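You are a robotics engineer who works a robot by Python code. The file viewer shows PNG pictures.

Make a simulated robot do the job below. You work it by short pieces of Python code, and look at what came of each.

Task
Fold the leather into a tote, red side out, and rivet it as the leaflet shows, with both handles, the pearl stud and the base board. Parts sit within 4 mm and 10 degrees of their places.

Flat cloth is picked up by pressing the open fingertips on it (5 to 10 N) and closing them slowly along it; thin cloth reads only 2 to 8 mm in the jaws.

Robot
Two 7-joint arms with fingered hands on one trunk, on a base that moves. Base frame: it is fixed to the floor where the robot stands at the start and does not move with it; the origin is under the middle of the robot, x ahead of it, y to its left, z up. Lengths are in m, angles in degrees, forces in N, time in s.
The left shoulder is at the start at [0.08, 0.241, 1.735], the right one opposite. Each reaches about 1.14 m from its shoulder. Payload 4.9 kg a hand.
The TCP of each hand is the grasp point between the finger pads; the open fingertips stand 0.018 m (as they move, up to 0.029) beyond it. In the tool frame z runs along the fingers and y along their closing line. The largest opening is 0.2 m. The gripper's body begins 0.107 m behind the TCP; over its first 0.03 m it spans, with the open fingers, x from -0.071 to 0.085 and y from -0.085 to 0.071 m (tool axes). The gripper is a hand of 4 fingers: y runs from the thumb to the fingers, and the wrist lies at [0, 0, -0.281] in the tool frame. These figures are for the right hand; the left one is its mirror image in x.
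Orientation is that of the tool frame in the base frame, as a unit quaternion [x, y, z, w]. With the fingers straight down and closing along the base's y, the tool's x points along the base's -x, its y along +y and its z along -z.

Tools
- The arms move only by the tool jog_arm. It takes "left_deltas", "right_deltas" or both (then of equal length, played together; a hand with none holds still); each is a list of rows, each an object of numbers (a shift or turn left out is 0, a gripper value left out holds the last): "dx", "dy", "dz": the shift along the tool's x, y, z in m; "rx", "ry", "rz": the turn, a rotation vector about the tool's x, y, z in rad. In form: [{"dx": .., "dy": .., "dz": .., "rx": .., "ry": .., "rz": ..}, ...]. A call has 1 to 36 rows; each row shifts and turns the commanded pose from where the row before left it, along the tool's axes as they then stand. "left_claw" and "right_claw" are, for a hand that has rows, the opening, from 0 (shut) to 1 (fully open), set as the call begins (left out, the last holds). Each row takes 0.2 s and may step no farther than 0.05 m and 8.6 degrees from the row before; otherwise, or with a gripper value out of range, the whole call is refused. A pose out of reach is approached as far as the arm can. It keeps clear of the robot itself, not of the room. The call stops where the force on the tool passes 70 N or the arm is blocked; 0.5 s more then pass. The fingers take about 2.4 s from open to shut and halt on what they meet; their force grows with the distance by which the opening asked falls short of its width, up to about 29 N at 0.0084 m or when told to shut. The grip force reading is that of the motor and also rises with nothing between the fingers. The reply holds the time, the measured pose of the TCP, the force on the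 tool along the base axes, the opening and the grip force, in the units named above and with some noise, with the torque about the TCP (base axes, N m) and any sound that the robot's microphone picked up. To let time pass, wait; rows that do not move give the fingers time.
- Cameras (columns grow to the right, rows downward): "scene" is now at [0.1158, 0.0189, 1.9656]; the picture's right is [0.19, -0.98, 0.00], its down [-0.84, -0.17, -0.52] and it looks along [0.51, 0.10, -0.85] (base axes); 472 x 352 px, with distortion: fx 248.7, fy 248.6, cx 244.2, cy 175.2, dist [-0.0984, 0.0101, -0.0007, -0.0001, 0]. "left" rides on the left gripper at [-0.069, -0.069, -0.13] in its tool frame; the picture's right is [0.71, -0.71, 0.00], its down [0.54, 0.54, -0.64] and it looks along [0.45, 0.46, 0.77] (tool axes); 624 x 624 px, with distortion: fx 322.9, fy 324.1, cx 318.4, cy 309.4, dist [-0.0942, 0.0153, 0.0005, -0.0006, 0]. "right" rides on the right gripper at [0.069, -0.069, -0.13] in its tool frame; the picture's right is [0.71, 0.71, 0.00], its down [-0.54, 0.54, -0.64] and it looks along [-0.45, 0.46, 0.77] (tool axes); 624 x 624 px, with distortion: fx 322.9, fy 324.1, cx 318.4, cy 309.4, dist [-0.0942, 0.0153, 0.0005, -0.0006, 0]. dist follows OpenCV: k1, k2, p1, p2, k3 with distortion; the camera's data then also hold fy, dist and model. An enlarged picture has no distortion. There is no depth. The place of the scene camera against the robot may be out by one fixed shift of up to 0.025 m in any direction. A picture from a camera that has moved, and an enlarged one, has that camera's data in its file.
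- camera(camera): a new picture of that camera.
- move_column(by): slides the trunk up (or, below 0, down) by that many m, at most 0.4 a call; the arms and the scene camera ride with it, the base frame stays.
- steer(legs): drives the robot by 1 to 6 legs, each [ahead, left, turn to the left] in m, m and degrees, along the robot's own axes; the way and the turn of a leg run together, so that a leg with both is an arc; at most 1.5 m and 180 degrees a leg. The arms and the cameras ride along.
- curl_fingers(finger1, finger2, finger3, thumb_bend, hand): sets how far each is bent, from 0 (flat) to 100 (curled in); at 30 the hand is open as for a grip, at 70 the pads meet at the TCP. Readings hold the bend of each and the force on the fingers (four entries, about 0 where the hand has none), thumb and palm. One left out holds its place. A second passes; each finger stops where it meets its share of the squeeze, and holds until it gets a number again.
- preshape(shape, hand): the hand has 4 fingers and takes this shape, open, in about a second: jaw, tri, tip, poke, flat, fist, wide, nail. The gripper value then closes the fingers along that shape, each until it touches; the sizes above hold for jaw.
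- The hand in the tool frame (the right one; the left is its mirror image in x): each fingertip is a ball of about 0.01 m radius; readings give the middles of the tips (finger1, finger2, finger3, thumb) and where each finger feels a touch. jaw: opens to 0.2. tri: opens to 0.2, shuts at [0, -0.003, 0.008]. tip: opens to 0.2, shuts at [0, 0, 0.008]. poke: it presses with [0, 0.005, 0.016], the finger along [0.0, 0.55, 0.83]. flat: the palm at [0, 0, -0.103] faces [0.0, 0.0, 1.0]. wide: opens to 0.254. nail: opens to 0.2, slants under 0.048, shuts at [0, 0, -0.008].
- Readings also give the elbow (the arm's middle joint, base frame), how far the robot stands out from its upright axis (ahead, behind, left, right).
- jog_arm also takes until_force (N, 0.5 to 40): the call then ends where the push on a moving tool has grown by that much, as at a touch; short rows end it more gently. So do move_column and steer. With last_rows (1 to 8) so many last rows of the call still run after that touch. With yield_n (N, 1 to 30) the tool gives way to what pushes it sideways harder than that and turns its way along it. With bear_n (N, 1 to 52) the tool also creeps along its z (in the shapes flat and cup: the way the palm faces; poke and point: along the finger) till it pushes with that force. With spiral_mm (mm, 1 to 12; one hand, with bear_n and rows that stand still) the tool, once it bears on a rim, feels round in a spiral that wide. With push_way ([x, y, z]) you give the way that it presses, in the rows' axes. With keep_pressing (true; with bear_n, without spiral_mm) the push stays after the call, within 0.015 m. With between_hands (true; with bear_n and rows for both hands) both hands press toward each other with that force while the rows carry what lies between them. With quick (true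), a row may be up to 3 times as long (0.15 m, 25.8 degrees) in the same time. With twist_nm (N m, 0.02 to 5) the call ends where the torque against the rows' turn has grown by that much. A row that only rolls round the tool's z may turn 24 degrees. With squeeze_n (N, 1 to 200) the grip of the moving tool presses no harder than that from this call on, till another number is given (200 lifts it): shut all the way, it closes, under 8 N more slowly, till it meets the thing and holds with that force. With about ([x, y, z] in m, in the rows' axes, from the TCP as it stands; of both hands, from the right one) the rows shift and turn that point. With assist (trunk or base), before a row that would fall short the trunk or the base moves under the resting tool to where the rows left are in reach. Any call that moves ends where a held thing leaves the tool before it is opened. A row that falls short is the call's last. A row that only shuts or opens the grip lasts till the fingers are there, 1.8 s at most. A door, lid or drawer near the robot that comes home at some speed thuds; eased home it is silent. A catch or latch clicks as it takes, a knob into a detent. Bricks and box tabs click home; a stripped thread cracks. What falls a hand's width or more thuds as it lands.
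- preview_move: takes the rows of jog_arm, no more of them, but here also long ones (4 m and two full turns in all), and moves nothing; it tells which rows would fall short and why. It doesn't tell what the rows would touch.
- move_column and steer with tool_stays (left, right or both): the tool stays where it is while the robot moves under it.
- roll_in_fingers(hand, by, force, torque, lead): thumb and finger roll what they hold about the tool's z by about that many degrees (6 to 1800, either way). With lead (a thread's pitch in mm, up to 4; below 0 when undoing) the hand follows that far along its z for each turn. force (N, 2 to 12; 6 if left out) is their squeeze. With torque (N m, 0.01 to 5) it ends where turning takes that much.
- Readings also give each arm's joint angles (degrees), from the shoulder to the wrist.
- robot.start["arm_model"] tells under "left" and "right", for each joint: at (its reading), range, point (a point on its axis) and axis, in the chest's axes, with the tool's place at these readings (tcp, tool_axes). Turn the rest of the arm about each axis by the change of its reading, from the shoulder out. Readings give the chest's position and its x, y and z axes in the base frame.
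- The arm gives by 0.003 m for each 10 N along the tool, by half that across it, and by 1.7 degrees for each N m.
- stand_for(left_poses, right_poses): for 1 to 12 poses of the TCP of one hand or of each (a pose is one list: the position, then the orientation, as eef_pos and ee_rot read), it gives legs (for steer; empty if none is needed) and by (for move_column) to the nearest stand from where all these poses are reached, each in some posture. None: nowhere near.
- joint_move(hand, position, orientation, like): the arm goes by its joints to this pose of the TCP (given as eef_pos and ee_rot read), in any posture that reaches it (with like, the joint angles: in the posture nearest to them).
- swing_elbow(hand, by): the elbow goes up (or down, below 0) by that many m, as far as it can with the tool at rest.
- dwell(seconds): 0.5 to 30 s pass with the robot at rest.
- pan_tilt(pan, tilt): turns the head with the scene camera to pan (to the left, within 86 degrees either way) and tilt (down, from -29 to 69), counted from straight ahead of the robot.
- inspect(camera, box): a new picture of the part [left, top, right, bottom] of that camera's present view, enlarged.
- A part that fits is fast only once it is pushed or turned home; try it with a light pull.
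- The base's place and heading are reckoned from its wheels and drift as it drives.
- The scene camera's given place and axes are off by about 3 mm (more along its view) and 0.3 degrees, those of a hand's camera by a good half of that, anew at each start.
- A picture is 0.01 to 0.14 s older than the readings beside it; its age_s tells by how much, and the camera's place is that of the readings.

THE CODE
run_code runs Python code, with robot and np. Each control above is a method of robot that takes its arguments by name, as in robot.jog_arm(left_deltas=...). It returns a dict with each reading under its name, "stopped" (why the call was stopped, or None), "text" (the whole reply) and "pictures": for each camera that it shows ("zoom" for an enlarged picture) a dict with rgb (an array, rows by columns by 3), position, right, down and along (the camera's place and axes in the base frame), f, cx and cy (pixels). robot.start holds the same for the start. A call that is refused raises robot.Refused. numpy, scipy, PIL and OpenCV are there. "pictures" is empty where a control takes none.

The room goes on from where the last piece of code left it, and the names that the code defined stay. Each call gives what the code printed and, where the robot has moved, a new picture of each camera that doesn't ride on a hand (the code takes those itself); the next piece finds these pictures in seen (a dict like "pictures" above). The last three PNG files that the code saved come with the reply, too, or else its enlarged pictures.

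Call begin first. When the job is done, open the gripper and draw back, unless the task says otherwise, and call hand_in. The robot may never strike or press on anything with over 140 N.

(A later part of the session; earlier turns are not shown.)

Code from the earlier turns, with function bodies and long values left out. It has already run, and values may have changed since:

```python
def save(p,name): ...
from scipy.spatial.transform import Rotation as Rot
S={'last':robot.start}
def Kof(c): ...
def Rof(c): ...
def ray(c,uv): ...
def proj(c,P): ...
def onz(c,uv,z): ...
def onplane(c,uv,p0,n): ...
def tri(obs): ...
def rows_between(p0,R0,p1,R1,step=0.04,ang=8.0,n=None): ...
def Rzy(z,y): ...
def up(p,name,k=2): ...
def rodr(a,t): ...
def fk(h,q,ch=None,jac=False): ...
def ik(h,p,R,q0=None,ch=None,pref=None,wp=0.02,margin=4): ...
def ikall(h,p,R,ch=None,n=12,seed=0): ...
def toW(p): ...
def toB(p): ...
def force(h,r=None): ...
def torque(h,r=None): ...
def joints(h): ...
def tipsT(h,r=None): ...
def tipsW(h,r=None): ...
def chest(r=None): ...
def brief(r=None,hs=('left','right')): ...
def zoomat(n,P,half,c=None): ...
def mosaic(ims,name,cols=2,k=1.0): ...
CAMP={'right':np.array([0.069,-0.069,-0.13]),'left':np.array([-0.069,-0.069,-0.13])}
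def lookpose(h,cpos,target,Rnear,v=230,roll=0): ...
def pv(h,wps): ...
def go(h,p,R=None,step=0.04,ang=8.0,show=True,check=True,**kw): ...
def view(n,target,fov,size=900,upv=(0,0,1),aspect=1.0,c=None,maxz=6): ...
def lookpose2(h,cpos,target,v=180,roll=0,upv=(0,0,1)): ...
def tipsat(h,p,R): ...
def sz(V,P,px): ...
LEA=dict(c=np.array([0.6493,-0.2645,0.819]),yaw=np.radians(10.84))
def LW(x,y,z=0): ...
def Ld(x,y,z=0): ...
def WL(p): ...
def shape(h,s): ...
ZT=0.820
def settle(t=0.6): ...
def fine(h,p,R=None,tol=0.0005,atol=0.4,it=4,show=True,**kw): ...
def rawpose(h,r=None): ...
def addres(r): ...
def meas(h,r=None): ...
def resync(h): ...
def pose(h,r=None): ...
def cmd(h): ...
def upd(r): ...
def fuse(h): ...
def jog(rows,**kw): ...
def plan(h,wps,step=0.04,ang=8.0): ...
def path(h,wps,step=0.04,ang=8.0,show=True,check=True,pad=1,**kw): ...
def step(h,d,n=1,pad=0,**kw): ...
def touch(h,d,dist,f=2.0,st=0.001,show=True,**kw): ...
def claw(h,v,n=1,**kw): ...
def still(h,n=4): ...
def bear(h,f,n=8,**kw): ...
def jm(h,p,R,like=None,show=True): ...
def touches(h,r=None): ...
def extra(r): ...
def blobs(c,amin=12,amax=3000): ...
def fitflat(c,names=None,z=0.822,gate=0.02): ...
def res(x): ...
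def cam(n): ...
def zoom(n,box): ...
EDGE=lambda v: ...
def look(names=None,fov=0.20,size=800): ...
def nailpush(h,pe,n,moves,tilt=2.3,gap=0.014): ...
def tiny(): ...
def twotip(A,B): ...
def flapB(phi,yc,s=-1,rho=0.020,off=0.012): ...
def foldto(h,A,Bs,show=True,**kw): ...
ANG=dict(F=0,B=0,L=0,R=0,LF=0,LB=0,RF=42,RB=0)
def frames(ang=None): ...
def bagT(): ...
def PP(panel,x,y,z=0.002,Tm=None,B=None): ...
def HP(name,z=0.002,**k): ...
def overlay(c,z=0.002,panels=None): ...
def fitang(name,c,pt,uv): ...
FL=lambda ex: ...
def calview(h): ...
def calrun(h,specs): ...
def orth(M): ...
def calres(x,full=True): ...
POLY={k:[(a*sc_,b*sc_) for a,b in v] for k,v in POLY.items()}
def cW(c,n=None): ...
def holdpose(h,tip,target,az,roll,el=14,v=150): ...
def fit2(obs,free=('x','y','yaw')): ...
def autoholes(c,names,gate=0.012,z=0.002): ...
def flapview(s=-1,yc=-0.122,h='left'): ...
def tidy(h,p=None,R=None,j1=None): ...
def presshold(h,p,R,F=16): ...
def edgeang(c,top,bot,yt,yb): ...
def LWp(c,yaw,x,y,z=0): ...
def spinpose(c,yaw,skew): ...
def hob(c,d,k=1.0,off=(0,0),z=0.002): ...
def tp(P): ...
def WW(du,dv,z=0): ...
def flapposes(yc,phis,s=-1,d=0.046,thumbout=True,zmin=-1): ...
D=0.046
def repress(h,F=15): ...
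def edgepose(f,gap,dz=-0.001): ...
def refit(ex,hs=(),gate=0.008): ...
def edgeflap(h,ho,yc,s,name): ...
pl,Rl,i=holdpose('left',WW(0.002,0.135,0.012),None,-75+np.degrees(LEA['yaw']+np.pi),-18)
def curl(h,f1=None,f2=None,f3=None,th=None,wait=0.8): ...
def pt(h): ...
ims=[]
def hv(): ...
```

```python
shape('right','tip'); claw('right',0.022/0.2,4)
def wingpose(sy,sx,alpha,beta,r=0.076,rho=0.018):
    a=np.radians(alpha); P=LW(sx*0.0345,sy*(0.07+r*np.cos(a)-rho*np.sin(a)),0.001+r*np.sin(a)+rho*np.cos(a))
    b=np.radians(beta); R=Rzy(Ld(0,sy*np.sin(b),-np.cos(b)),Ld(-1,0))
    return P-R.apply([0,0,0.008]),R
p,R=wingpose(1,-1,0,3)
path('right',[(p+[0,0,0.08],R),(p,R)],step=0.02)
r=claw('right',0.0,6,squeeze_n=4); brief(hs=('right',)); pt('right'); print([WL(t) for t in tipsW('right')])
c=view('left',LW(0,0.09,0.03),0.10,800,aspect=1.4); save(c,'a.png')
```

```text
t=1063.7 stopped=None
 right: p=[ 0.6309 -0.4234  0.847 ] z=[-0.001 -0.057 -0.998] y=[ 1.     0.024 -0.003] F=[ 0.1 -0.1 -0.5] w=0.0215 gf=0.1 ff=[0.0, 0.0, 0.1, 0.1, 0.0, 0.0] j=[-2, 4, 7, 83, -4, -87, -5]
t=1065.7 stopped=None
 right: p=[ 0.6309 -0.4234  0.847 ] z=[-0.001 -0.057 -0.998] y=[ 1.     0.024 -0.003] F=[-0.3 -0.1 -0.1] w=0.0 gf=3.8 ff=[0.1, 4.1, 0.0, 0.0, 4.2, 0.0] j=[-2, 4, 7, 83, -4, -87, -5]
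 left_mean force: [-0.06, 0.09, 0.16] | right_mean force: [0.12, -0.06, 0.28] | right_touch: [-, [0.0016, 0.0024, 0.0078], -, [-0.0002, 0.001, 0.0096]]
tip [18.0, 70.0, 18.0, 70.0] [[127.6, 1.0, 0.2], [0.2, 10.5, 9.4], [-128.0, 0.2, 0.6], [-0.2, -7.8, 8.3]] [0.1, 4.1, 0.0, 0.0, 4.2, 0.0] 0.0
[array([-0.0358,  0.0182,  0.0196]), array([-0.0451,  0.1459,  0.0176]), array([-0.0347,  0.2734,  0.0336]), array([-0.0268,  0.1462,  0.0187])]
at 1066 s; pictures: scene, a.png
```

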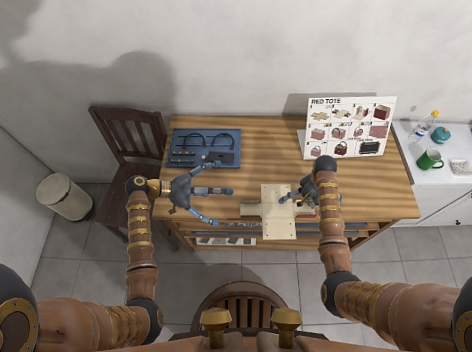

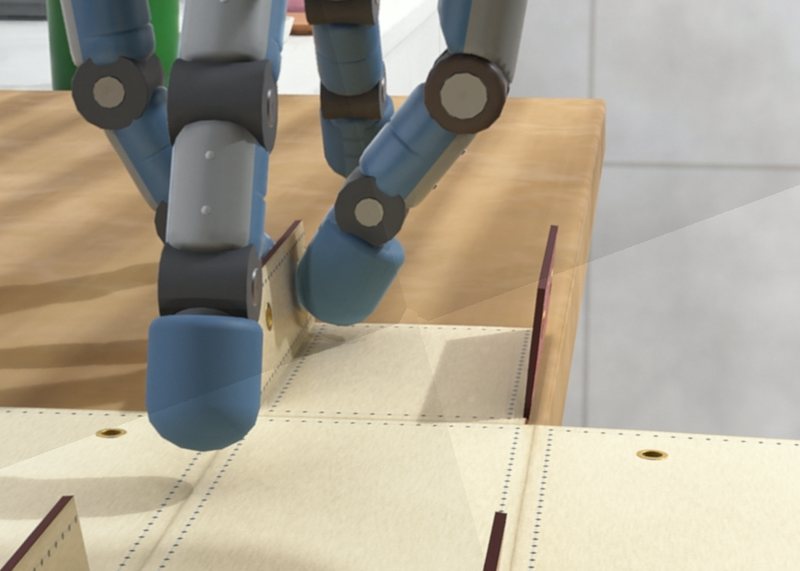

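```python
from scipy.optimize import brentq
def betafor(alpha,r=0.076,rho=0.018,hz=0.014):
    a=np.radians(alpha); h=0.001+r*np.sin(a)+rho*np.cos(a)
    return np.degrees(brentq(lambda b:h-0.128*np.sin(b)+0.008*np.cos(b)-hz,-0.3,1.2))
path('right',[wingpose(1,-1,a,betafor(a)) for a in np.arange(0,69,4)],step=0.005,ang=3,pad=2)
print([WL(t) for t in tipsW('right')])
settle(10); ANG['L']=68
c=view('left',LW(0,0.05,0.03),0.11,800,aspect=1.3); v=view('scene',LW(0,0),0.2,800,upv=(1,0,0),aspect=1.3); mosaic([overlay(c),overlay(v)],'a.png')
```

```text
t=1074.2 stopped=None
 right: p=[ 0.6284 -0.3554  0.9049] z=[ 0.017 -0.555 -0.832] y=[1.    0.025 0.004] F=[ 0.  -1.  -0.4] w=0.0 gf=4.1 ff=[0.1, 4.1, 0.0, 0.1, 3.9, 0.0] j=[-15, 7, -5, 81, -31, -99, 18]
 left_mean force: [-0.07, -0.07, 0.05] | right_mean force: [0.37, -0.25, -0.43] | right_touch: [-, [-0.0004, 0.0027, 0.009], -, [-0.0004, -0.0004, 0.0086]]
[array([-0.0344, -0.0266,  0.0142]), array([-0.0444,  0.0825,  0.077 ]), array([-0.0338,  0.1842,  0.1555]), array([-0.0267,  0.0818,  0.0779])]
at 1084 s; pictures: scene, a.png
```

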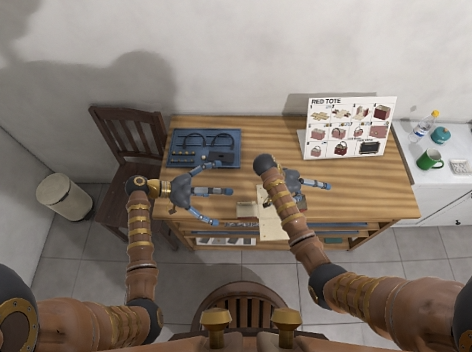

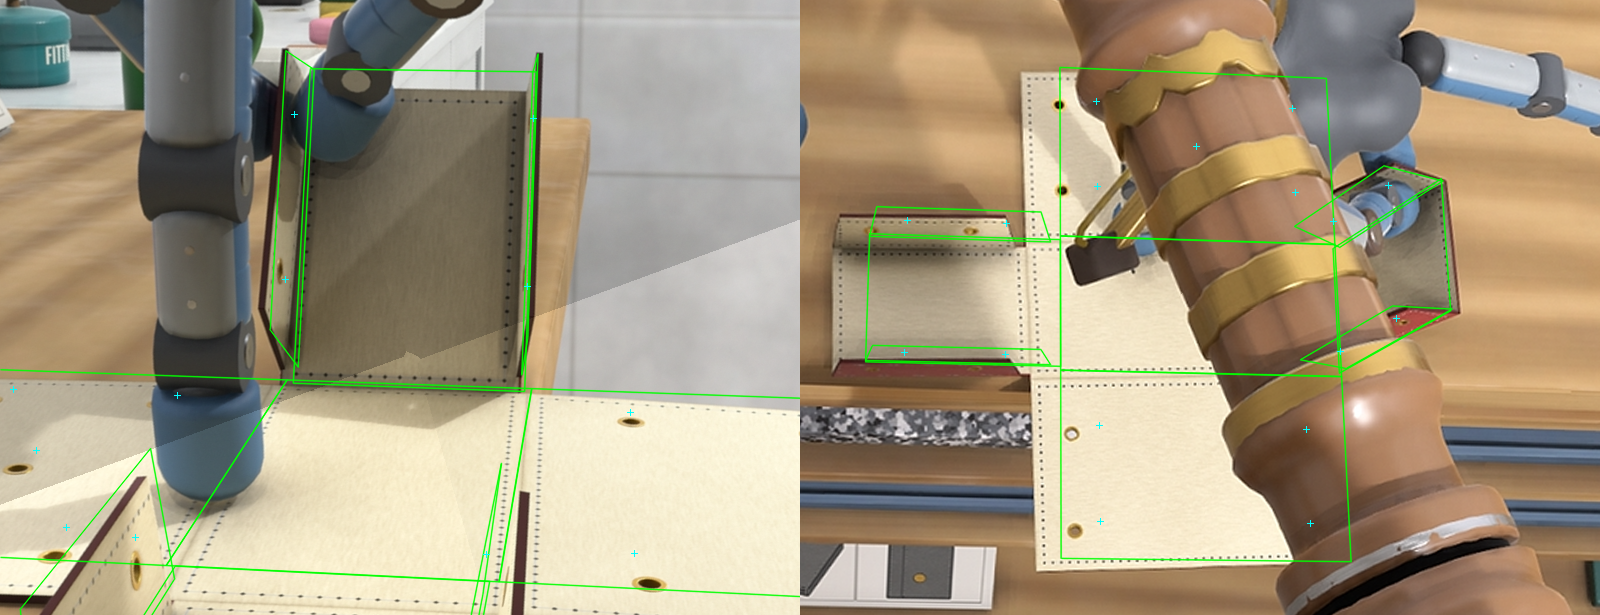

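```python
claw('right',0.024/0.2,4,squeeze_n=200); step('right',[0,0,0.09],4)
go('right',[0.60,-0.58,1.02],Rzy([0,0,-1],[1,0,0]),show=False)
LEA['c'][1]+=0.016; ANG['L']=38
v=refit(['RF','LF','RB','LB'],gate=0.012); ims=[overlay(v)]
shape('left','tip'); claw('left',0.022/0.2,4)
p,R=wingpose(-1,-1,0,3); tidy('left',p+[0,0,0.10],R); go('left',p,R,step=0.02)
r=claw('left',0.0,6,squeeze_n=3); brief(hs=('left',)); print([WL(t) for t in tipsW('left')])
v=view('scene',LW(0,0),0.2,800,upv=(1,0,0)); ims.append(overlay(v)); mosaic(ims,'a.png',k=0.8)
```

```text
8
c [ 0.5895 -0.263   0.82  ] yaw -176.8 {'F': 0, 'B': 0, 'L': 38, 'R': 0, 'LF': 85, 'LB': 85, 'RF': 86, 'RB': 83} res mm [0.4 0.6 0.2 0.4 0.7 1.  1.3 0.4]
t=1099.4 stopped=None
 left: p=[ 0.617  -0.1158  0.9469] z=[-0.002  0.057 -0.998] y=[0.998 0.059 0.001] F=[ 0.6 -0.1 -0.3] w=0.0221 gf=0.1 ff=[0.0, 0.1, 0.1, 0.0, 0.1, 0.1] j=[-14, 10, -15, 90, 0, -101, 31]
t=1101.6 stopped=None
 left: p=[ 0.6153 -0.1162  0.8465] z=[-0.004  0.051 -0.999] y=[ 0.998  0.057 -0.001] F=[ 0.5 -0.3 -0.4] w=0.0221 gf=0.0 ff=[0.1, 0.0, 0.0, 0.0, 0.0, 0.0] j=[-15, 10, -15, 75, 0, -87, 32]
t=1103.6 stopped=None
 left: p=[ 0.6153 -0.1162  0.8465] z=[-0.004  0.051 -0.999] y=[ 0.998  0.057 -0.001] F=[-0.1  0.3 -0.2] w=0.0018 gf=2.7 ff=[0.0, 2.0, 0.0, 0.0, 2.0, 0.0] j=[-15, 10, -15, 75, 0, -87, 32]
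 left_mean force: [0.2, 0.12, 0.07] | left_touch: [-, [-0.0001, 0.0014, 0.0081], -, [0.0004, -0.0012, 0.0085]] | right_mean force: [-0.09, -0.11, 0.03]
[array([-0.0349, -0.0135,  0.0221]), array([-0.0424, -0.1461,  0.0197]), array([-0.0335, -0.2757,  0.0365]), array([-0.0247, -0.146 ,  0.0197])]
at 1104 s; pictures: scene, a.png
```

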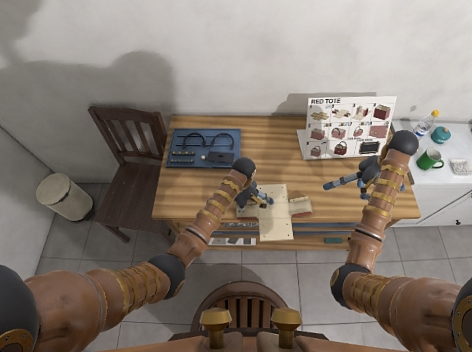

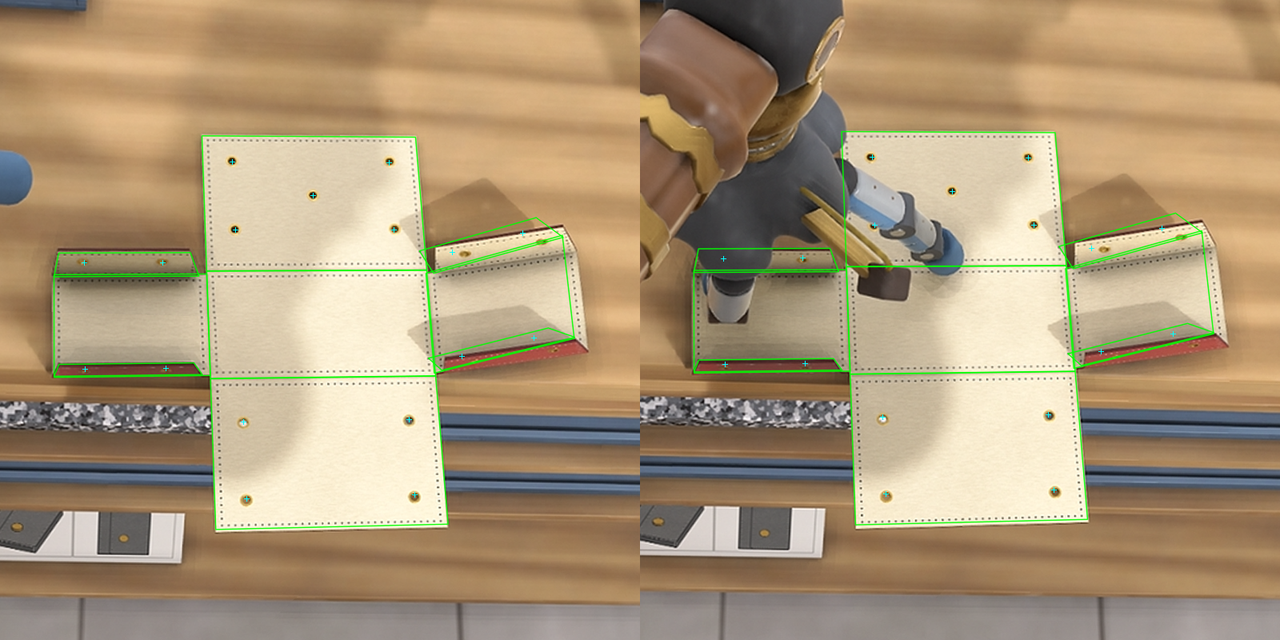

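```python
path('left',[wingpose(-1,-1,a,betafor(a,hz=0.0125)) for a in np.arange(0,77,4)],step=0.005,ang=3,pad=2)
settle(15)
claw('left',0.024/0.2,4,squeeze_n=200); step('left',[0,0,0.09],4)
go('left',[0.60,0.05,1.02],Rzy([0,0,-1],[1,0,0]),show=False)
ANG['L']=25; ANG['R']=40; LEA['c'][1]-=0.012
v=refit(['RF','LF','RB','LB'],gate=0.016); save({'rgb':overlay(v)},'a.png')
```

```text
t=1112.9 stopped=None
 left: p=[ 0.6203 -0.1944  0.9055] z=[-0.032  0.569 -0.821] y=[ 0.999  0.053 -0.002] F=[ 0.8 -0.2 -0.4] w=0.0005 gf=3.0 ff=[0.0, 1.9, 0.0, 0.0, 1.9, 0.1] j=[-34, 34, -22, 43, -9, -103, 52]
 left_mean force: [0.08, 0.32, -0.01] | left_touch: [-, [-0.0005, 0.0007, 0.0076], -, [0.0002, -0.0014, 0.007]] | right_mean force: [0.12, -0.3, 0.14]
9
c [ 0.589  -0.2646  0.82  ] yaw -176.95 {'F': 0, 'B': 0, 'L': 25, 'R': 40, 'LF': 85, 'LB': 85, 'RF': 86, 'RB': 83} res mm [0.6 0.4 0.4 0.3 0.5 0.9 1.  0.2 0.6]
at 1133 s; pictures: scene, a.png
```

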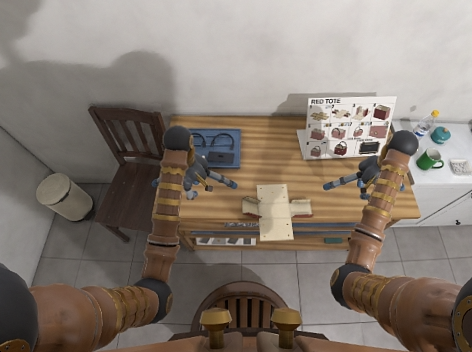

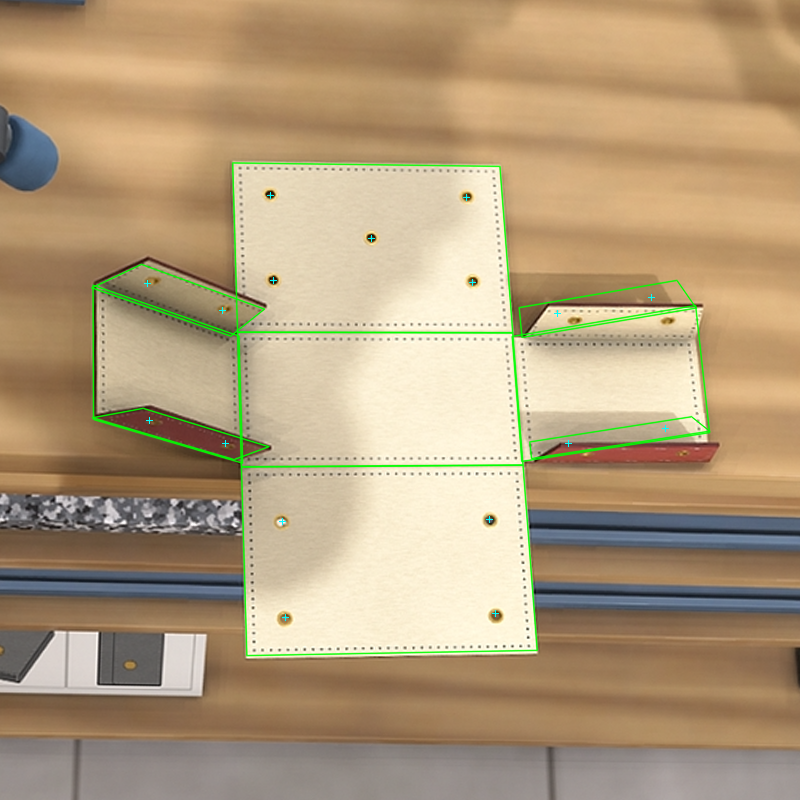

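```python
ims=[]
for t_ in (0.5,8,15):
    settle(t_); ims.append(overlay(view('scene',LW(0,-0.10,0.03),0.07,450,upv=(1,0,0))))
mosaic(ims,'a.png',cols=3)
```

```text
at 1157 s; pictures: scene, a.png
```

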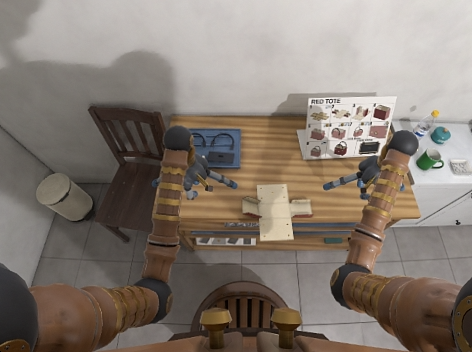

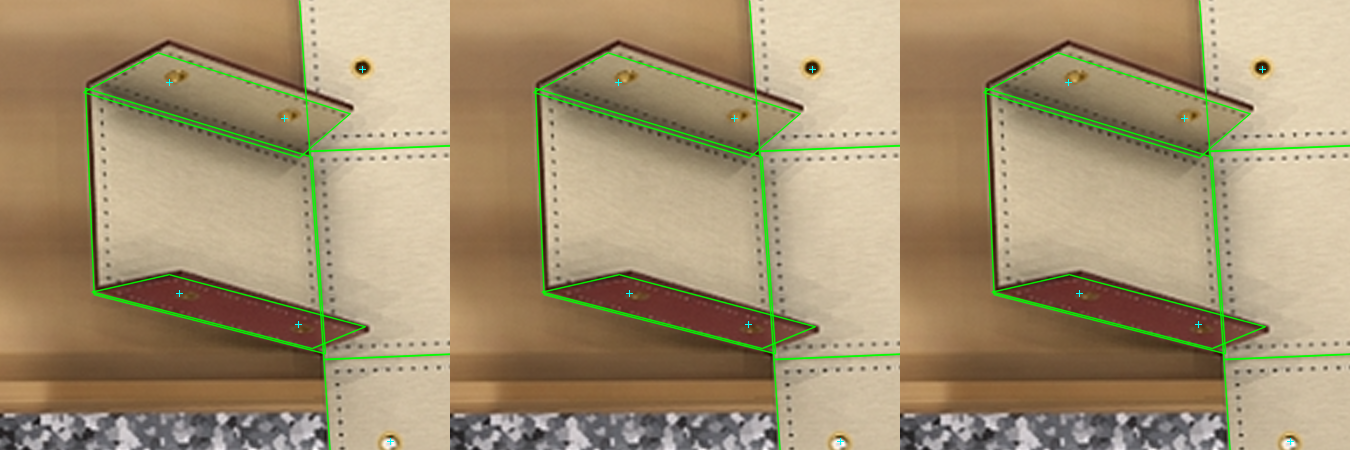

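```python
ANG['R']=42; ANG['L']=3
claw('right',0.022/0.2,4)
p,R=wingpose(1,-1,3,3); path('right',[(p+[0,0,0.10],R),(p,R)],step=0.025,show=False)
r=claw('right',0.0,6,squeeze_n=3); print([WL(t) for t in tipsW('right')])
path('right',[wingpose(1,-1,a,betafor(a,hz=0.0122)) for a in np.arange(4,73,4)],step=0.005,ang=3,pad=2)
settle(15)
path('right',[wingpose(1,-1,60,18),wingpose(1,-1,52,0)],step=0.005,ang=3,pad=2)
claw('right',0.024/0.2,4,squeeze_n=200); step('right',[0,0,0.09],4)
go('right',[0.60,-0.58,1.02],Rzy([0,0,-1],[1,0,0]),show=False)
ANG['L']=38
v=refit(['RF','LF','RB','LB'],gate=0.016); save({'rgb':overlay(v)},'a.png')
```

```text
[array([-0.0364,  0.0108,  0.0254]), array([-0.0448,  0.1448,  0.0206]), array([-0.035 ,  0.2792,  0.0416]), array([-0.0264,  0.1432,  0.0205])]
t=1172.0 stopped=None
 right: p=[ 0.6275 -0.3354  0.9058] z=[ 0.028 -0.57  -0.821] y=[ 0.999  0.053 -0.003] F=[ 0.2  0.1 -0.4] w=0.0 gf=2.8 ff=[0.3, 3.4, 0.0, 0.0, 3.2, 0.1] j=[-17, 8, -7, 80, -32, -100, 19]
 left_mean force: [0.48, 0.27, -0.19] | right_mean force: [0.15, -0.42, -0.02] | right_touch: [[0.1413, 0.0036, 0.0023], [0.0017, 0.0011, 0.0084], -, [0.0008, -0.0009, 0.0087]]
t=1190.2 stopped=None
 right: p=[ 0.6294 -0.3651  0.9   ] z=[ 0.004 -0.001 -1.   ] y=[0.999 0.054 0.004] F=[ 0.7 -0.2  0.6] w=0.0 gf=3.2 ff=[0.0, 3.9, 0.0, 0.0, 3.9, 0.0] j=[-5, 3, 5, 92, 0, -94, -2]
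 left_mean force: [-0.39, 0.03, -0.08] | right_mean force: [0.31, -0.26, -0.42] | right_touch: [-, [0.0005, 0.0015, 0.0087], -, [-0.0002, -0.0015, 0.0095]]
9
c [ 0.5863 -0.2553  0.82  ] yaw -176.6 {'F': 0, 'B': 0, 'L': 38, 'R': 42, 'LF': 85, 'LB': 85, 'RF': 86, 'RB': 83} res mm [0.7 0.4 0.5 0.6 0.7 1.  1.1 0.3 0.5]
at 1196 s; pictures: scene, a.png
```

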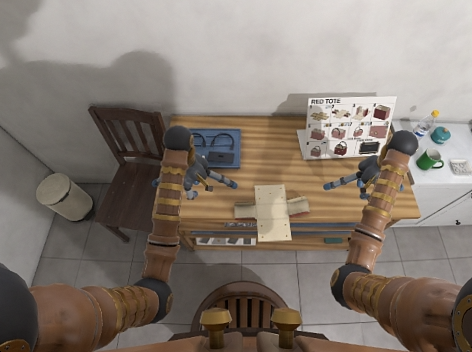

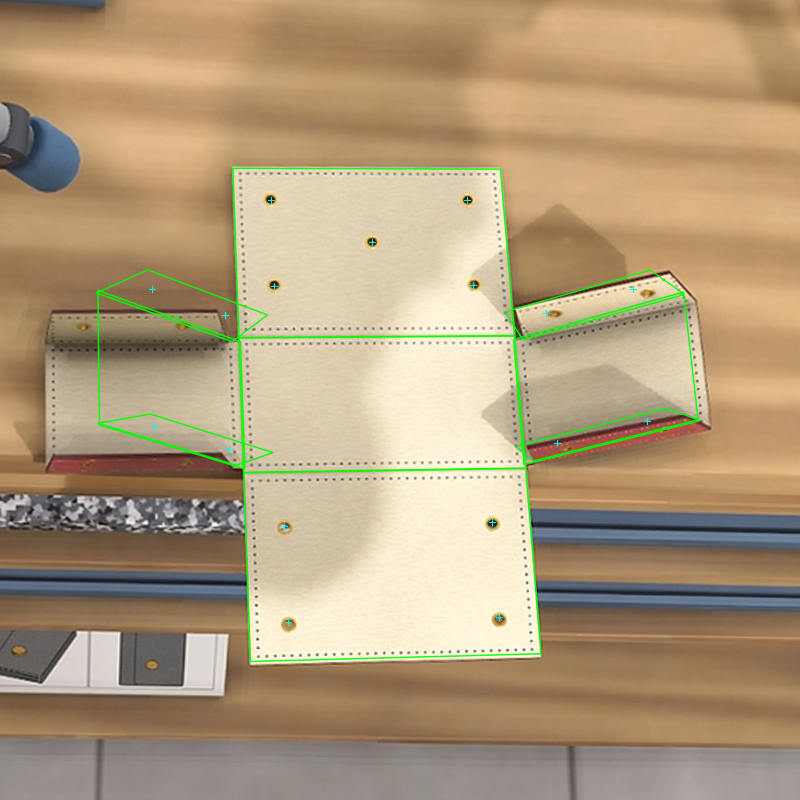

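```python
DIRS={'right':np.array([[1,0,0],[0,1,0],[-1,0,0],[0,-1,0.]]),'left':np.array([[-1,0,0],[0,1,0],[1,0,0],[0,-1,0.]])}
def fingerpts(r,z,thumb=False):
    if z<-0.03: g=100 if r>0 else 140
    elif z<-0.002 and r<0.045: g=72
    else: g=np.interp(r,[0.0,0.03,0.06,0.11,0.145],[42,35,22,-3,-38])
    g=np.radians(g); tip=np.array([r,z]); k2=tip-0.027*np.array([-np.sin(g),np.cos(g)]); b=np.array([0.053,-0.106])
    d=k2-b; L=np.linalg.norm(d); l1,l2=0.060,0.041; L=min(L,l1+l2-1e-5); u=d/np.linalg.norm(d)
    a=(l1*l1-l2*l2+L*L)/(2*L); hh=np.sqrt(max(l1*l1-a*a,0)); k1=b+u*a+hh*np.array([u[1],-u[0]])
    P=[b+(k1-b)*t for t in np.linspace(0,1,8)]+[k1+(k2-k1)*t for t in np.linspace(0.17,1,6)]+[k2+(tip-k2)*t for t in np.linspace(.2,1,5)]
    return np.array(P)
def handpts(h,p,R,tips=None):
    tips=tipsT(h) if tips is None else np.array(tips); P=[];rad=[];lab=[]
    for i in range(4):
        f=fingerpts(tips[i]@DIRS[h][i],tips[i][2])
        for j,(r,z) in enumerate(f): P.append(DIRS[h][i]*r+[0,0,z]); rad.append(0.0112); lab.append(('f1','f2','f3','th')[i]+('tip' if j>=len(f)-4 else ''))
        P.append(DIRS[h][i]*0.042+[0,0,-0.133]); rad.append(0.030); lab.append('body')
    P.append([0,0,-0.145]); rad.append(0.045); lab.append('body')
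    for z in np.arange(-0.19,-0.29,-0.03): P.append([0,0,z]); rad.append(0.048); lab.append('wrist')
    for t,rr in ((1,0.020),(0.7,0.012)): P.append(CAMP[h]*[1.05*t,1.05*t,0]+[0,0,-0.142-(1-t)*0.05]); rad.append(rr); lab.append('cam')
    return np.array(p)+R.apply(np.array(P)),np.array(rad),lab
def bagpts(ang=None):
    Tm=frames(ang); B=bagT(); P=[];lab=[]
    for n,pl in POLY.items():
        q=np.array(pl); a=np.linspace(0,1,max(3,int(np.linalg.norm(q[1]-q[0])/0.005))); b=np.linspace(0,1,max(3,int(np.linalg.norm(q[3]-q[0])/0.005)))
        A,Bb=np.meshgrid(a,b); A=A.ravel()[:,None];Bb=Bb.ravel()[:,None]
        xy=(q[0]*(1-A)+q[1]*A)*(1-Bb)+(q[3]*(1-A)+q[2]*A)*Bb
        P.append((np.c_[xy,np.full(len(xy),0.001),np.ones(len(xy))]@(B@Tm[n]).T)[:,:3]); lab+=[n]*len(xy)
    return np.vstack(P),lab
from scipy.spatial import cKDTree
def clear(h,p,R,tips=None,ang=None,other=None,ignore=(),bag=True):
    P,r,lab=handpts(h,p,R,tips); keep=np.array([l not in ignore for l in lab]); out={}
    if bag:
        Bp,bl=bagpts(ang); d,j=cKDTree(Bp).query(P); d=np.where(keep,d-r-0.001,9); i=d.argmin(); out['bag']=(round(d[i]*1000),lab[i],bl[j[i]])
    du=EDGE(P[:,1])+0.0025-P[:,0]; dz=P[:,2]-ZT; d=np.where((du>0)&(dz>0),np.hypot(du,dz),np.maximum(du,dz))-r; d=np.where(keep,d,9); i=d.argmin(); out['table']=(round(d[i]*1000),lab[i])
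    o='left' if h=='right' else 'right'; other=other or (*cmd(o),None)
    Q,r2,l2=handpts(o,*other); d=np.linalg.norm(P[:,None]-Q[None],axis=2)-r[:,None]-r2[None]; i,j=np.unravel_index(d.argmin(),d.shape); out['hand']=(round(d[i,j]*1000),lab[i],l2[j])
    return out
POKE={h:np.array([DIRS[h][0]*0.034+[0,0,-0.038],[0,0.035,-0.038],DIRS[h][2]*0.034+[0,0,-0.038],[0,0,0.008]]) for h in DIRS}
def pokepose(tip,dirh,lean):
    """thumb tip at 'tip', hand leaning back from horizontal direction dirh by lean degrees, thumb on the low side"""
    d=np.array(dirh,float); d/=np.linalg.norm(d); l=np.radians(lean); R=Rzy(d*np.sin(l)+[0,0,-np.cos(l)],d*np.cos(l)+[0,0,np.sin(l)])
    return np.array(tip)-R.apply([0,0,0.008]),R
def sideB(sy,a,r=0.074,off=0.012):
    a=np.radians(a); return LW(0,sy*(0.07+r*np.cos(a)+off*np.sin(a)),max(0.001+r*np.sin(a)-off*np.cos(a),0.0135))
ANG.update(R=1,L=30)
pl,Rl=pokepose(LW(0,-0.052,0.0125),Ld(0,1),25)
print(clear('left',pl,Rl,POKE['left'],ignore=('thtip',)))
for a in (15,30,50,70,90,110):
    p,R=pokepose(sideB(1,a),Ld(0,-1),45); an=dict(ANG);an['L']=max(a,25)
    print(a,clear('right',p,R,POKE['right'],an,(pl,Rl,POKE['left']),ignore=('thtip',)),clear('left',pl,Rl,POKE['left'],an,ignore=('thtip',))['bag'],[np.round(q).astype(int).tolist() for q in ikall('right',p,R,n=4)][:1])
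print([np.round(q) for q in ikall('left',pl,Rl)])
```

```text
{'bag': (8, 'th', 'R'), 'table': (10, 'th'), 'hand': (181, 'f2', 'f1tip')}
15 {'bag': (10, 'f3tip', 'L'), 'table': (3, 'th'), 'hand': (103, 'f2', 'f2')} (8, 'th', 'R') [[22, 12, 6, 60, 37, -97, -124]]
30 {'bag': (10, 'th', 'L'), 'table': (18, 'th'), 'hand': (100, 'f2', 'f2')} (8, 'th', 'R') [[21, 10, 6, 64, 37, -98, -122]]
50 {'bag': (16, 'th', 'L'), 'table': (40, 'th'), 'hand': (88, 'f2', 'f2')} (8, 'th', 'R') [[19, 8, 7, 70, 38, -101, -119]]
70 {'bag': (20, 'th', 'L'), 'table': (56, 'th'), 'hand': (71, 'f2', 'f2')} (8, 'th', 'R') [[17, 6, 7, 75, 39, -101, -115]]
90 {'bag': (21, 'th', 'L'), 'table': (65, 'th'), 'hand': (51, 'f2', 'f2')} (8, 'th', 'R') [[14, 5, 7, 78, 41, -101, -112]]
110 {'bag': (20, 'th', 'L'), 'table': (65, 'th'), 'hand': (29, 'f2', 'f2')} (8, 'th', 'R') [[11, 4, 7, 79, 42, -99, -109]]
[array([-11.,   4., -14.,  78.,  24., -72., -69.]), array([103., -48., -60.,  78., 156.,  72.,  58.])]
at 1196 s; pictures: none, as the robot has not moved
```

```python
shape('right','poke')
p,R=pokepose(sideB(1,15),Ld(0,-1),45)
jm('right',p+Ld(0,0.05,0.06),R,[22,12,6,65,37,-97,-124])
go('right',p+Ld(0,0.045,0),R,show=False)
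c=view('right',LW(0,0.13,0.02),0.07,700); v=view('scene',LW(0,0.1),0.1,700,upv=(1,0,0)); mosaic([overlay(c),overlay(v)],'a.png'); pt('right')
```

```text
t=1200.7 stopped=None
 right: p=[ 0.5981 -0.4551  0.8982] z=[-0.041  0.708 -0.705] y=[-0.043  0.704  0.709] F=[ 0.3  0.7 -0.7] w=0.0001 gf=0.1 ff=[0.1, 0.0, 0.0, 0.0, 0.0, 0.0] j=[28, 12, 4, 69, 37, -106, -122]
poke [75.0, 75.0, 75.0, 81.0] [[33.7, -0.3, -38.4], [-0.2, 34.4, -37.9], [-33.9, 0.6, -39.2], [0.8, 0.1, 8.0]] [0.0, 0.1, 0.0, 0.0, 0.0, 0.0] 0.0001
at 1202 s; pictures: scene, a.png
```

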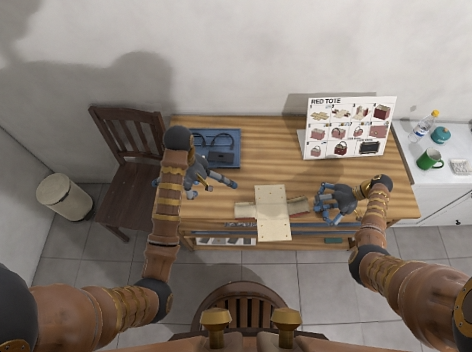

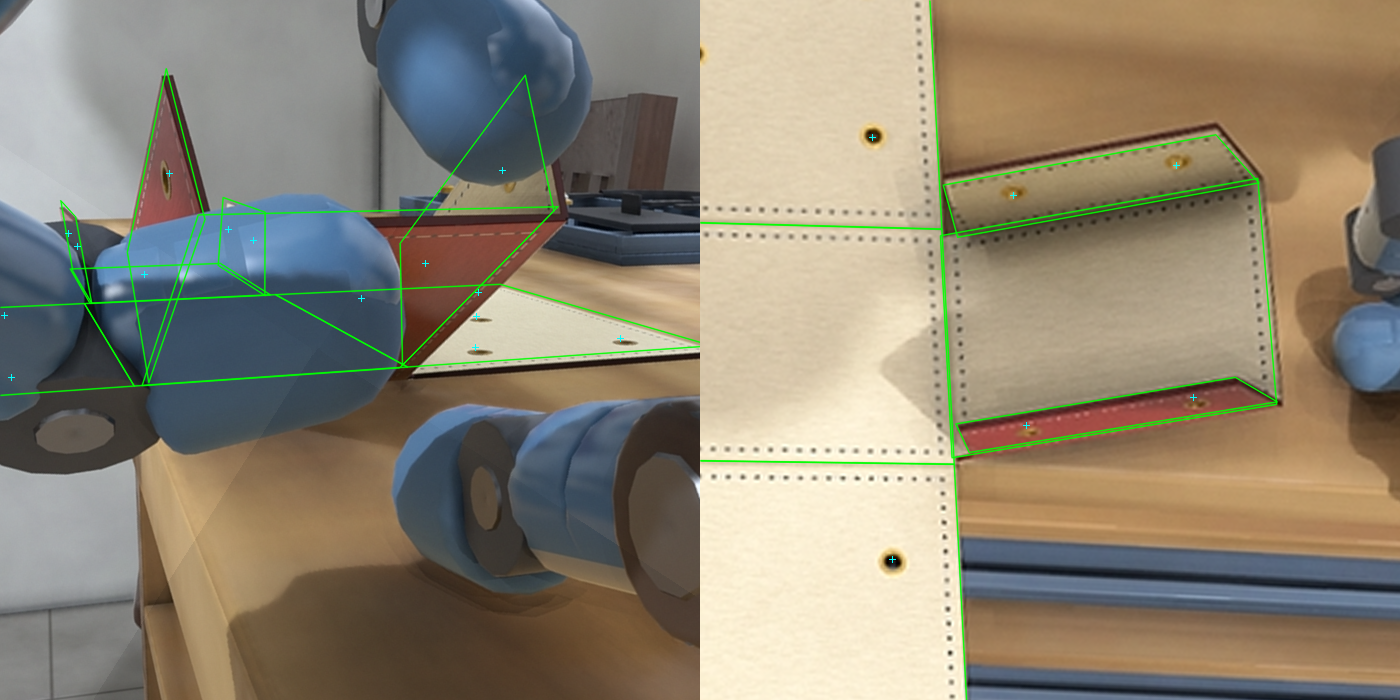

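```python
go('right',p,R,step=0.01,show=False)
shape('left','poke')
jm('left',pl+[0,0,0.08],Rl,[-11,4,-14,85,24,-72,-69])
presshold('left',pl,Rl,F=10)
path('right',[pokepose(sideB(1,a),Ld(0,-1),45) for a in np.arange(20,106,5)],step=0.006,ang=3,pad=2)
for a in (108,111,114,117):
    r=go('right',*pokepose(sideB(1,a),Ld(0,-1),45),pad=3,show=False); f=r['right_finger forces'][4]; print(a,f,force('right'))
    if f>2.0: break
ANG['L']=a
v=view('scene',LW(0,0.03,0.04),0.09,700,upv=(1,0,0)); c=view('left',LW(0,0.05,0.04),0.08,700); mosaic([overlay(v),overlay(c)],'a.png')
```

```text
t=1207.9 stopped=None
 left: p=[ 0.5821 -0.2004  0.9208] z=[ 0.021 -0.418 -0.908] y=[ 0.053 -0.907  0.419] F=[-0.   1.2  1.7] w=0.0 gf=0.1 ff=[0.0, 0.0, 0.0, 0.0, 0.0, 0.1] j=[-13, 2, -12, 92, 23, -83, -64]
t=1214.8 stopped=None
 left: p=[ 0.5855 -0.1993  0.838 ] z=[ 0.029 -0.428 -0.903] y=[ 0.053 -0.902  0.429] F=[-1.8  0.1  8.9] w=0.0 gf=0.0 ff=[0.0, 0.0, 0.0, 0.0, 8.7, 0.0] j=[-13, 4, -12, 78, 24, -71, -69]
 left_mean force: [-1.6, 0.47, 8.22] | left_touch: [-, -, -, [-0.0011, 0.0004, 0.0178]] | right_mean force: [-0.01, -0.31, 0.26]
t=1222.9 stopped=None
 right: p=[ 0.5899 -0.3237  0.9016] z=[-0.043  0.705 -0.708] y=[-0.042  0.707  0.706] F=[-0.1  0.6  0.7] w=0.0001 gf=0.0 ff=[0.0, 0.0, 0.0, 0.0, 0.1, 0.1] j=[19, 4, 0, 80, 42, -100, -110]
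 left_mean force: [0.41, -1.89, 10.38] | left_touch: [-, -, -, [-0.0025, -0.001, 0.0188]] | right_mean force: [0.04, -0.34, -0.24]
108 0.1 [ 0.5497  0.5271 -0.7   ]
111 3.2 [-0.4749 -3.1661  0.9   ]
at 1225 s; pictures: scene, a.png
```

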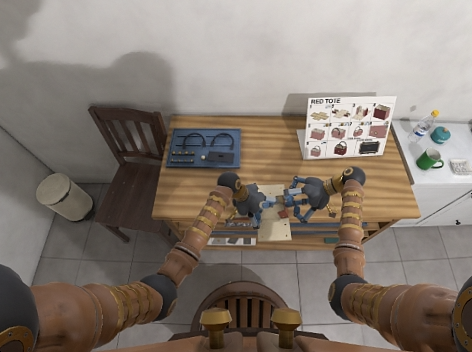

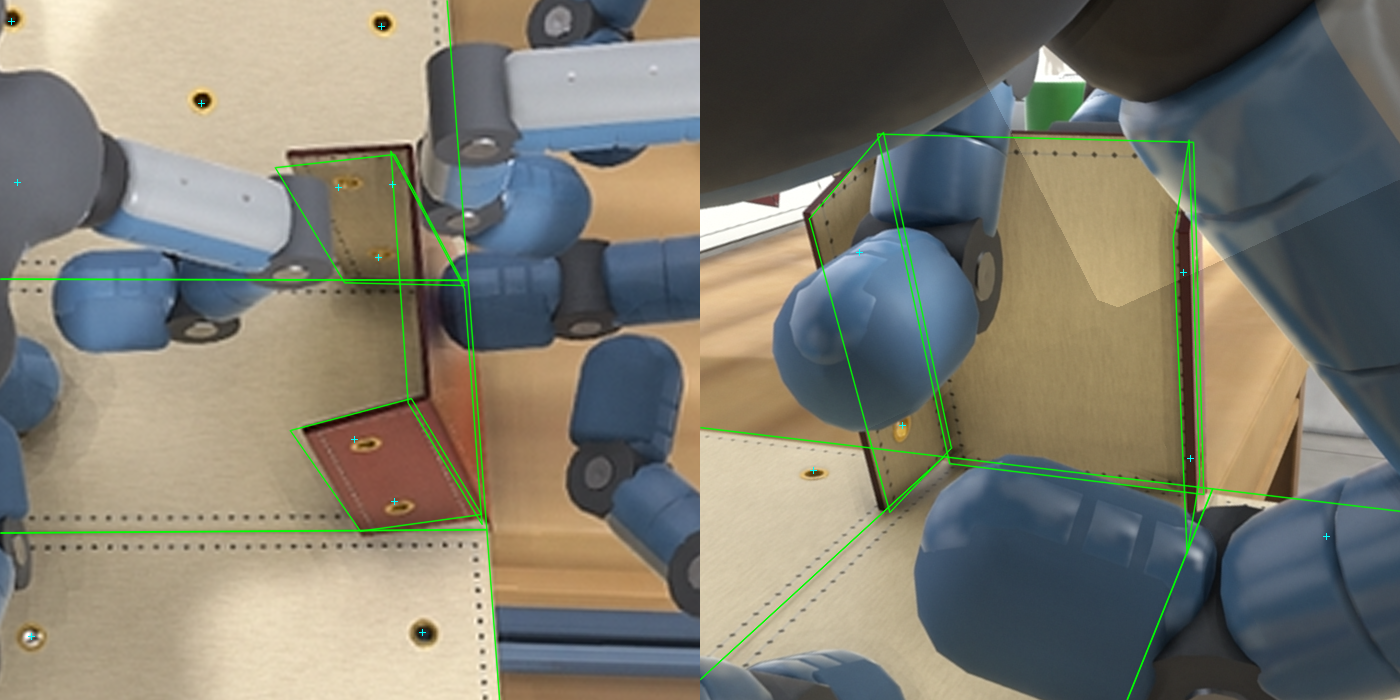

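```python
settle(30); settle(10)
path('right',[pokepose(sideB(1,a),Ld(0,-1),45) for a in (100,90,80,70,62)],step=0.006,ang=3,pad=2)
settle(5); ANG['L']=84
v=view('scene',LW(0,0.03,0.04),0.09,700,upv=(1,0,0)); c=view('left',LW(0,0.05,0.04),0.08,700); mosaic([overlay(v),overlay(c)],'a.png')
```

```text
t=1268.5 stopped=None
 right: p=[ 0.5937 -0.3757  0.8865] z=[-0.042  0.705 -0.707] y=[-0.043  0.706  0.707] F=[ 0.6 -0.5  0. ] w=0.0001 gf=0.0 ff=[0.0, 0.0, 0.1, 0.1, 0.0, 0.0] j=[22, 7, 2, 73, 40, -101, -116]
 left_mean force: [-0.76, 0.1, 11.19] | left_touch: [-, -, -, [-0.0019, -0.0002, 0.0187]] | right_mean force: [0.17, 0.52, -0.07]
at 1274 s; pictures: scene, a.png
```

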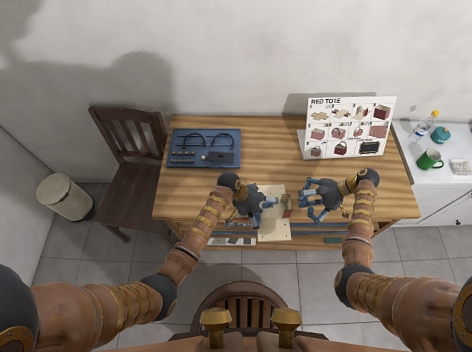

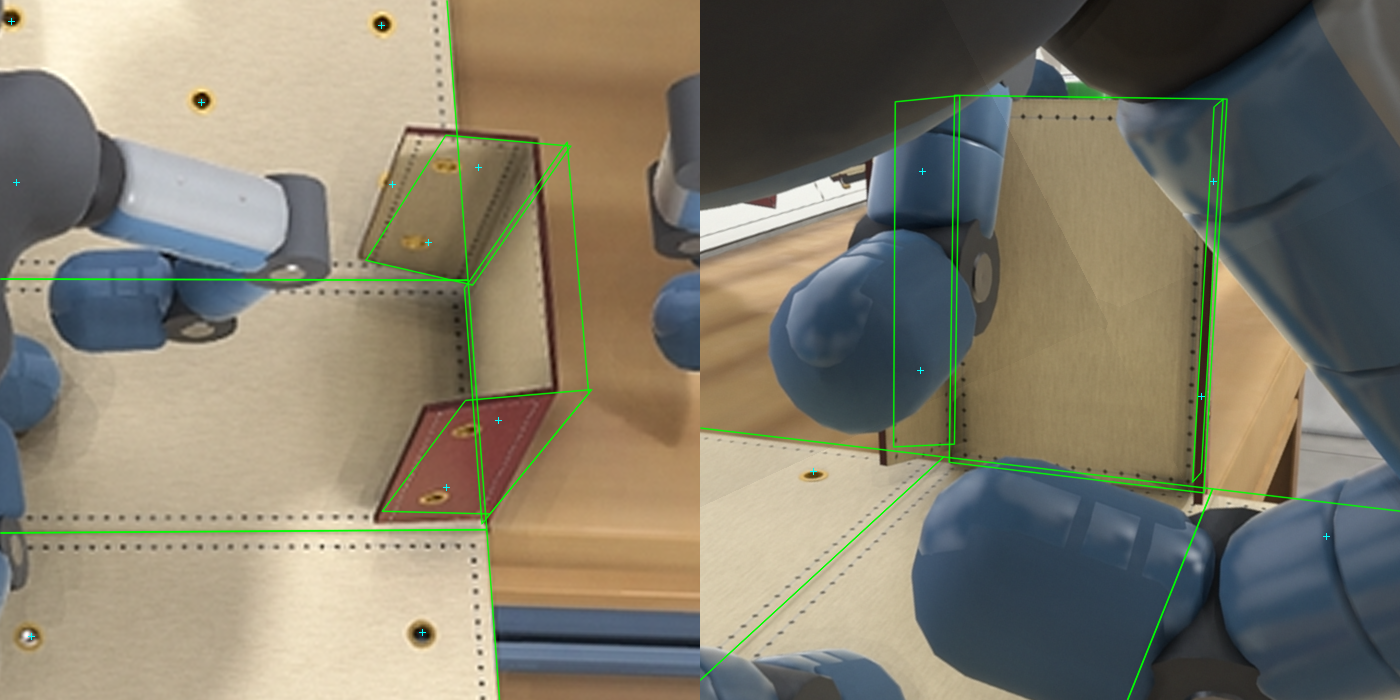

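```python
ANG['L']=89
step('left',[0,0,0.004]); go('left',cmd('left')[0]+[0,0.02,0.12],show=False); resync('left')
go('right',cmd('right')[0]+Ld(0,0.05,0.10),show=False)
TIPS={h:np.array([DIRS[h][0]*0.135+[0,0,-0.004],[0,0.01,0.008],DIRS[h][2]*0.135+[0,0,-0.004],[0,-0.01,0.008]]) for h in DIRS}
TIPO={h:np.array([DIRS[h][0]*0.146+[0,0,-0.012],[0,0.021,0.008],DIRS[h][2]*0.146+[0,0,-0.012],[0,-0.021,0.008]]) for h in DIRS}
def wingpose2(sy,sx,alpha,beta,yaw):
    p,R=wingpose(sy,sx,alpha,beta); P=p+R.apply([0,0,0.008]); R=Rot.from_euler('z',yaw,degrees=True)*R
    return P-R.apply([0,0,0.008]),R
pr,Rr=pokepose(LW(-0.095,0.035,0.0125),Ld(0.4,-1),40)
print(clear('right',pr,Rr,POKE['right'],ignore=('thtip',)),[np.round(q) for q in ikall('right',pr,Rr,n=6)])
for a in (0,20,40,55,60):
    an=dict(ANG);an['R']=a; p,R=wingpose2(-1,1,a,min(a/4,10),14)
    print(a,clear('left',p,R,TIPO['left'],an,(pr,Rr,POKE['right']),ignore=('thtip','f2tip')),np.round(WL(tipsat('left',p,R)[0]),3),np.round([WL(p+R.apply(t)) for t in TIPO['left'][[0,2]]],3).tolist())
for a in (15,30,70,90,110):
    p,R=pokepose(sideB(-1,a),Ld(0,1),45); an=dict(ANG);an['R']=max(a,25)
    print(a,clear('left',p,R,POKE['left'],an,(pr,Rr,POKE['right']),ignore=('thtip',)),clear('right',pr,Rr,POKE['right'],an,ignore=('thtip',))['bag'])
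tiny()
```

```text
{'bag': (2, 'th', 'F'), 'table': (4, 'th'), 'hand': (91, 'f2', 'f3')} [array([   8.,   31.,   -1.,   32.,   34.,  -88., -130.])]
0 {'bag': (18, 'th', 'RB'), 'table': (25, 'f2'), 'hand': (77, 'f1tip', 'f2')} [ 0.026 -0.113  0.066] [[-0.001, -0.004, 0.039], [0.07, -0.288, 0.039]]
20 {'bag': (17, 'f2', 'RF'), 'table': (40, 'f1tip'), 'hand': (66, 'f1tip', 'f1')} [ 0.025 -0.098  0.087] [[-0.001, 0.008, 0.051], [0.069, -0.275, 0.077]]
40 {'bag': (15, 'f2', 'RF'), 'table': (47, 'f1tip'), 'hand': (52, 'f1tip', 'f1')} [ 0.025 -0.076  0.104] [[-0.001, 0.026, 0.058], [0.068, -0.253, 0.109]]
55 {'bag': (11, 'f2', 'R'), 'table': (57, 'f1tip'), 'hand': (42, 'f1tip', 'f1')} [ 0.025 -0.058  0.113] [[-0.001, 0.044, 0.068], [0.068, -0.235, 0.119]]
60 {'bag': (9, 'f1tip', 'L'), 'table': (59, 'f1tip'), 'hand': (38, 'f1tip', 'f1')} [ 0.025 -0.052  0.116] [[-0.001, 0.05, 0.07], [0.068, -0.229, 0.121]]
15 {'bag': (10, 'f1tip', 'R'), 'table': (3, 'th'), 'hand': (140, 'f2', 'f2')} (2, 'th', 'F')
30 {'bag': (10, 'th', 'R'), 'table': (18, 'th'), 'hand': (137, 'f2', 'f2')} (2, 'th', 'F')
70 {'bag': (20, 'th', 'R'), 'table': (56, 'th'), 'hand': (112, 'f2', 'f2')} (2, 'th', 'F')
90 {'bag': (21, 'th', 'R'), 'table': (65, 'th'), 'hand': (95, 'f2', 'f2')} (2, 'th', 'F')
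110 {'bag': (20, 'th', 'R'), 'table': (65, 'th'), 'hand': (78, 'f3', 'f2')} (2, 'th', 'F')
at 1277 s; pictures: scene, tiny.png
```

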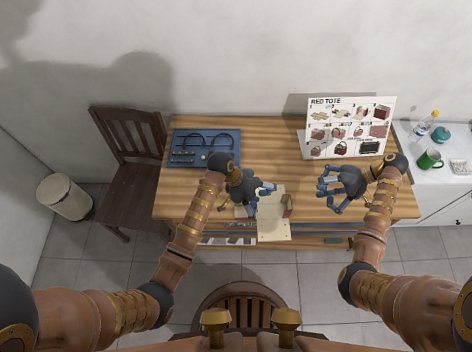

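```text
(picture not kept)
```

```python
pr,Rr=pokepose(LW(-0.092,0.030,0.0125),Ld(0.3,-1),32)
print(clear('right',pr,Rr,POKE['right'],ignore=('thtip',)))
go('left',cmd('left')[0]+[0,0.08,0.02],show=False)
path('right',[(pr+[0,-0.06,0.15],Rr),(pr+[0,0,0.05],Rr)],show=False)
presshold('right',pr,Rr,F=14)
shape('left','tip'); claw('left',0.022/0.2,4)
ANG['R']=1; v=refit(['RF','LF','RB','LB'],gate=0.008)
p,R=wingpose2(-1,1,1,0,14); tidy('left',p+[0,0.02,0.12],R); path('left',[(p+[0,0,0.05],R),(p,R)],step=0.02,show=False)
r=claw('left',0.0,6,squeeze_n=3); print([WL(t) for t in tipsW('left')]); repress('right',12)
path('left',[wingpose2(-1,1,a,min(a/4,12),14) for a in np.arange(4,61,4)],step=0.005,ang=3,pad=2)
settle(15); ANG['R']=58
v=view('scene',LW(0,0),0.16,800,upv=(1,0,0)); save({'rgb':overlay(v)},'a.png')
```

```text
{'bag': (-10, 'f1', 'L'), 'table': (7, 'th'), 'hand': (75, 'f2', 'f3')}
t=1287.3 stopped=None
 right: p=[ 0.6813 -0.2838  0.8364] z=[-0.182  0.505 -0.844] y=[-0.286  0.794  0.537] F=[-2.  -0.  14.8] w=0.0001 gf=0.0 ff=[0.1, 0.0, 0.0, 0.0, 14.7, 0.1] j=[10, 22, -8, 52, 33, -87, -118]
 left_mean force: [-0.04, -0.01, -0.06] | right_mean force: [-1.37, -1.33, 14.09] | right_touch: [-, -, -, [-0.0002, 0.0015, 0.0181]]
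7
c [ 0.586  -0.2549  0.82  ] yaw -176.8 {'F': 0, 'B': 0, 'L': 89, 'R': 1, 'LF': 85, 'LB': 85, 'RF': 86, 'RB': 83} res mm [0.9 0.8 0.8 0.9 0.9 0.2 0.3]
t=1296.0 stopped=None
 left: p=[ 0.5438 -0.0913  0.9689] z=[-0.004 -0.002 -1.   ] y=[ 0.957  0.29  -0.004] F=[-0.4  0.6  0.5] w=0.0224 gf=0.1 ff=[0.0, 0.0, 0.0, 0.1, 0.0, 0.1] j=[-13, 0, -14, 105, 0, -105, 42]
 right_touch: [-, -, -, [0.0003, 0.0022, 0.0183]]
[array([-0.    , -0.0139,  0.0322]), array([ 0.0232, -0.1488,  0.0187]), array([ 0.0654, -0.2754,  0.0316]), array([ 0.041 , -0.1431,  0.0193])]
hold [-1.1  0.8 16.3]
t=1307.1 stopped=None
 left: p=[ 0.5464 -0.1668  0.9036] z=[-0.06   0.198 -0.978] y=[0.955 0.298 0.002] F=[1.6 1.  0. ] w=0.0001 gf=3.4 ff=[0.0, 5.5, 0.0, 0.0, 4.0, 0.1] j=[-22, 10, -20, 83, -3, -103, 57]
 left_mean force: [1.15, 0.96, -0.02] | left_touch: [-, [0.0022, 0.0025, 0.0099], -, [-0.0024, -0.0012, 0.0083]] | right_mean force: [-3.43, -0.65, 16.67] | right_touch: [[0.0638, 0.0059, -0.0226], -, -, [0.0003, 0.0016, 0.0184]]
at 1322 s; pictures: scene, a.png
```

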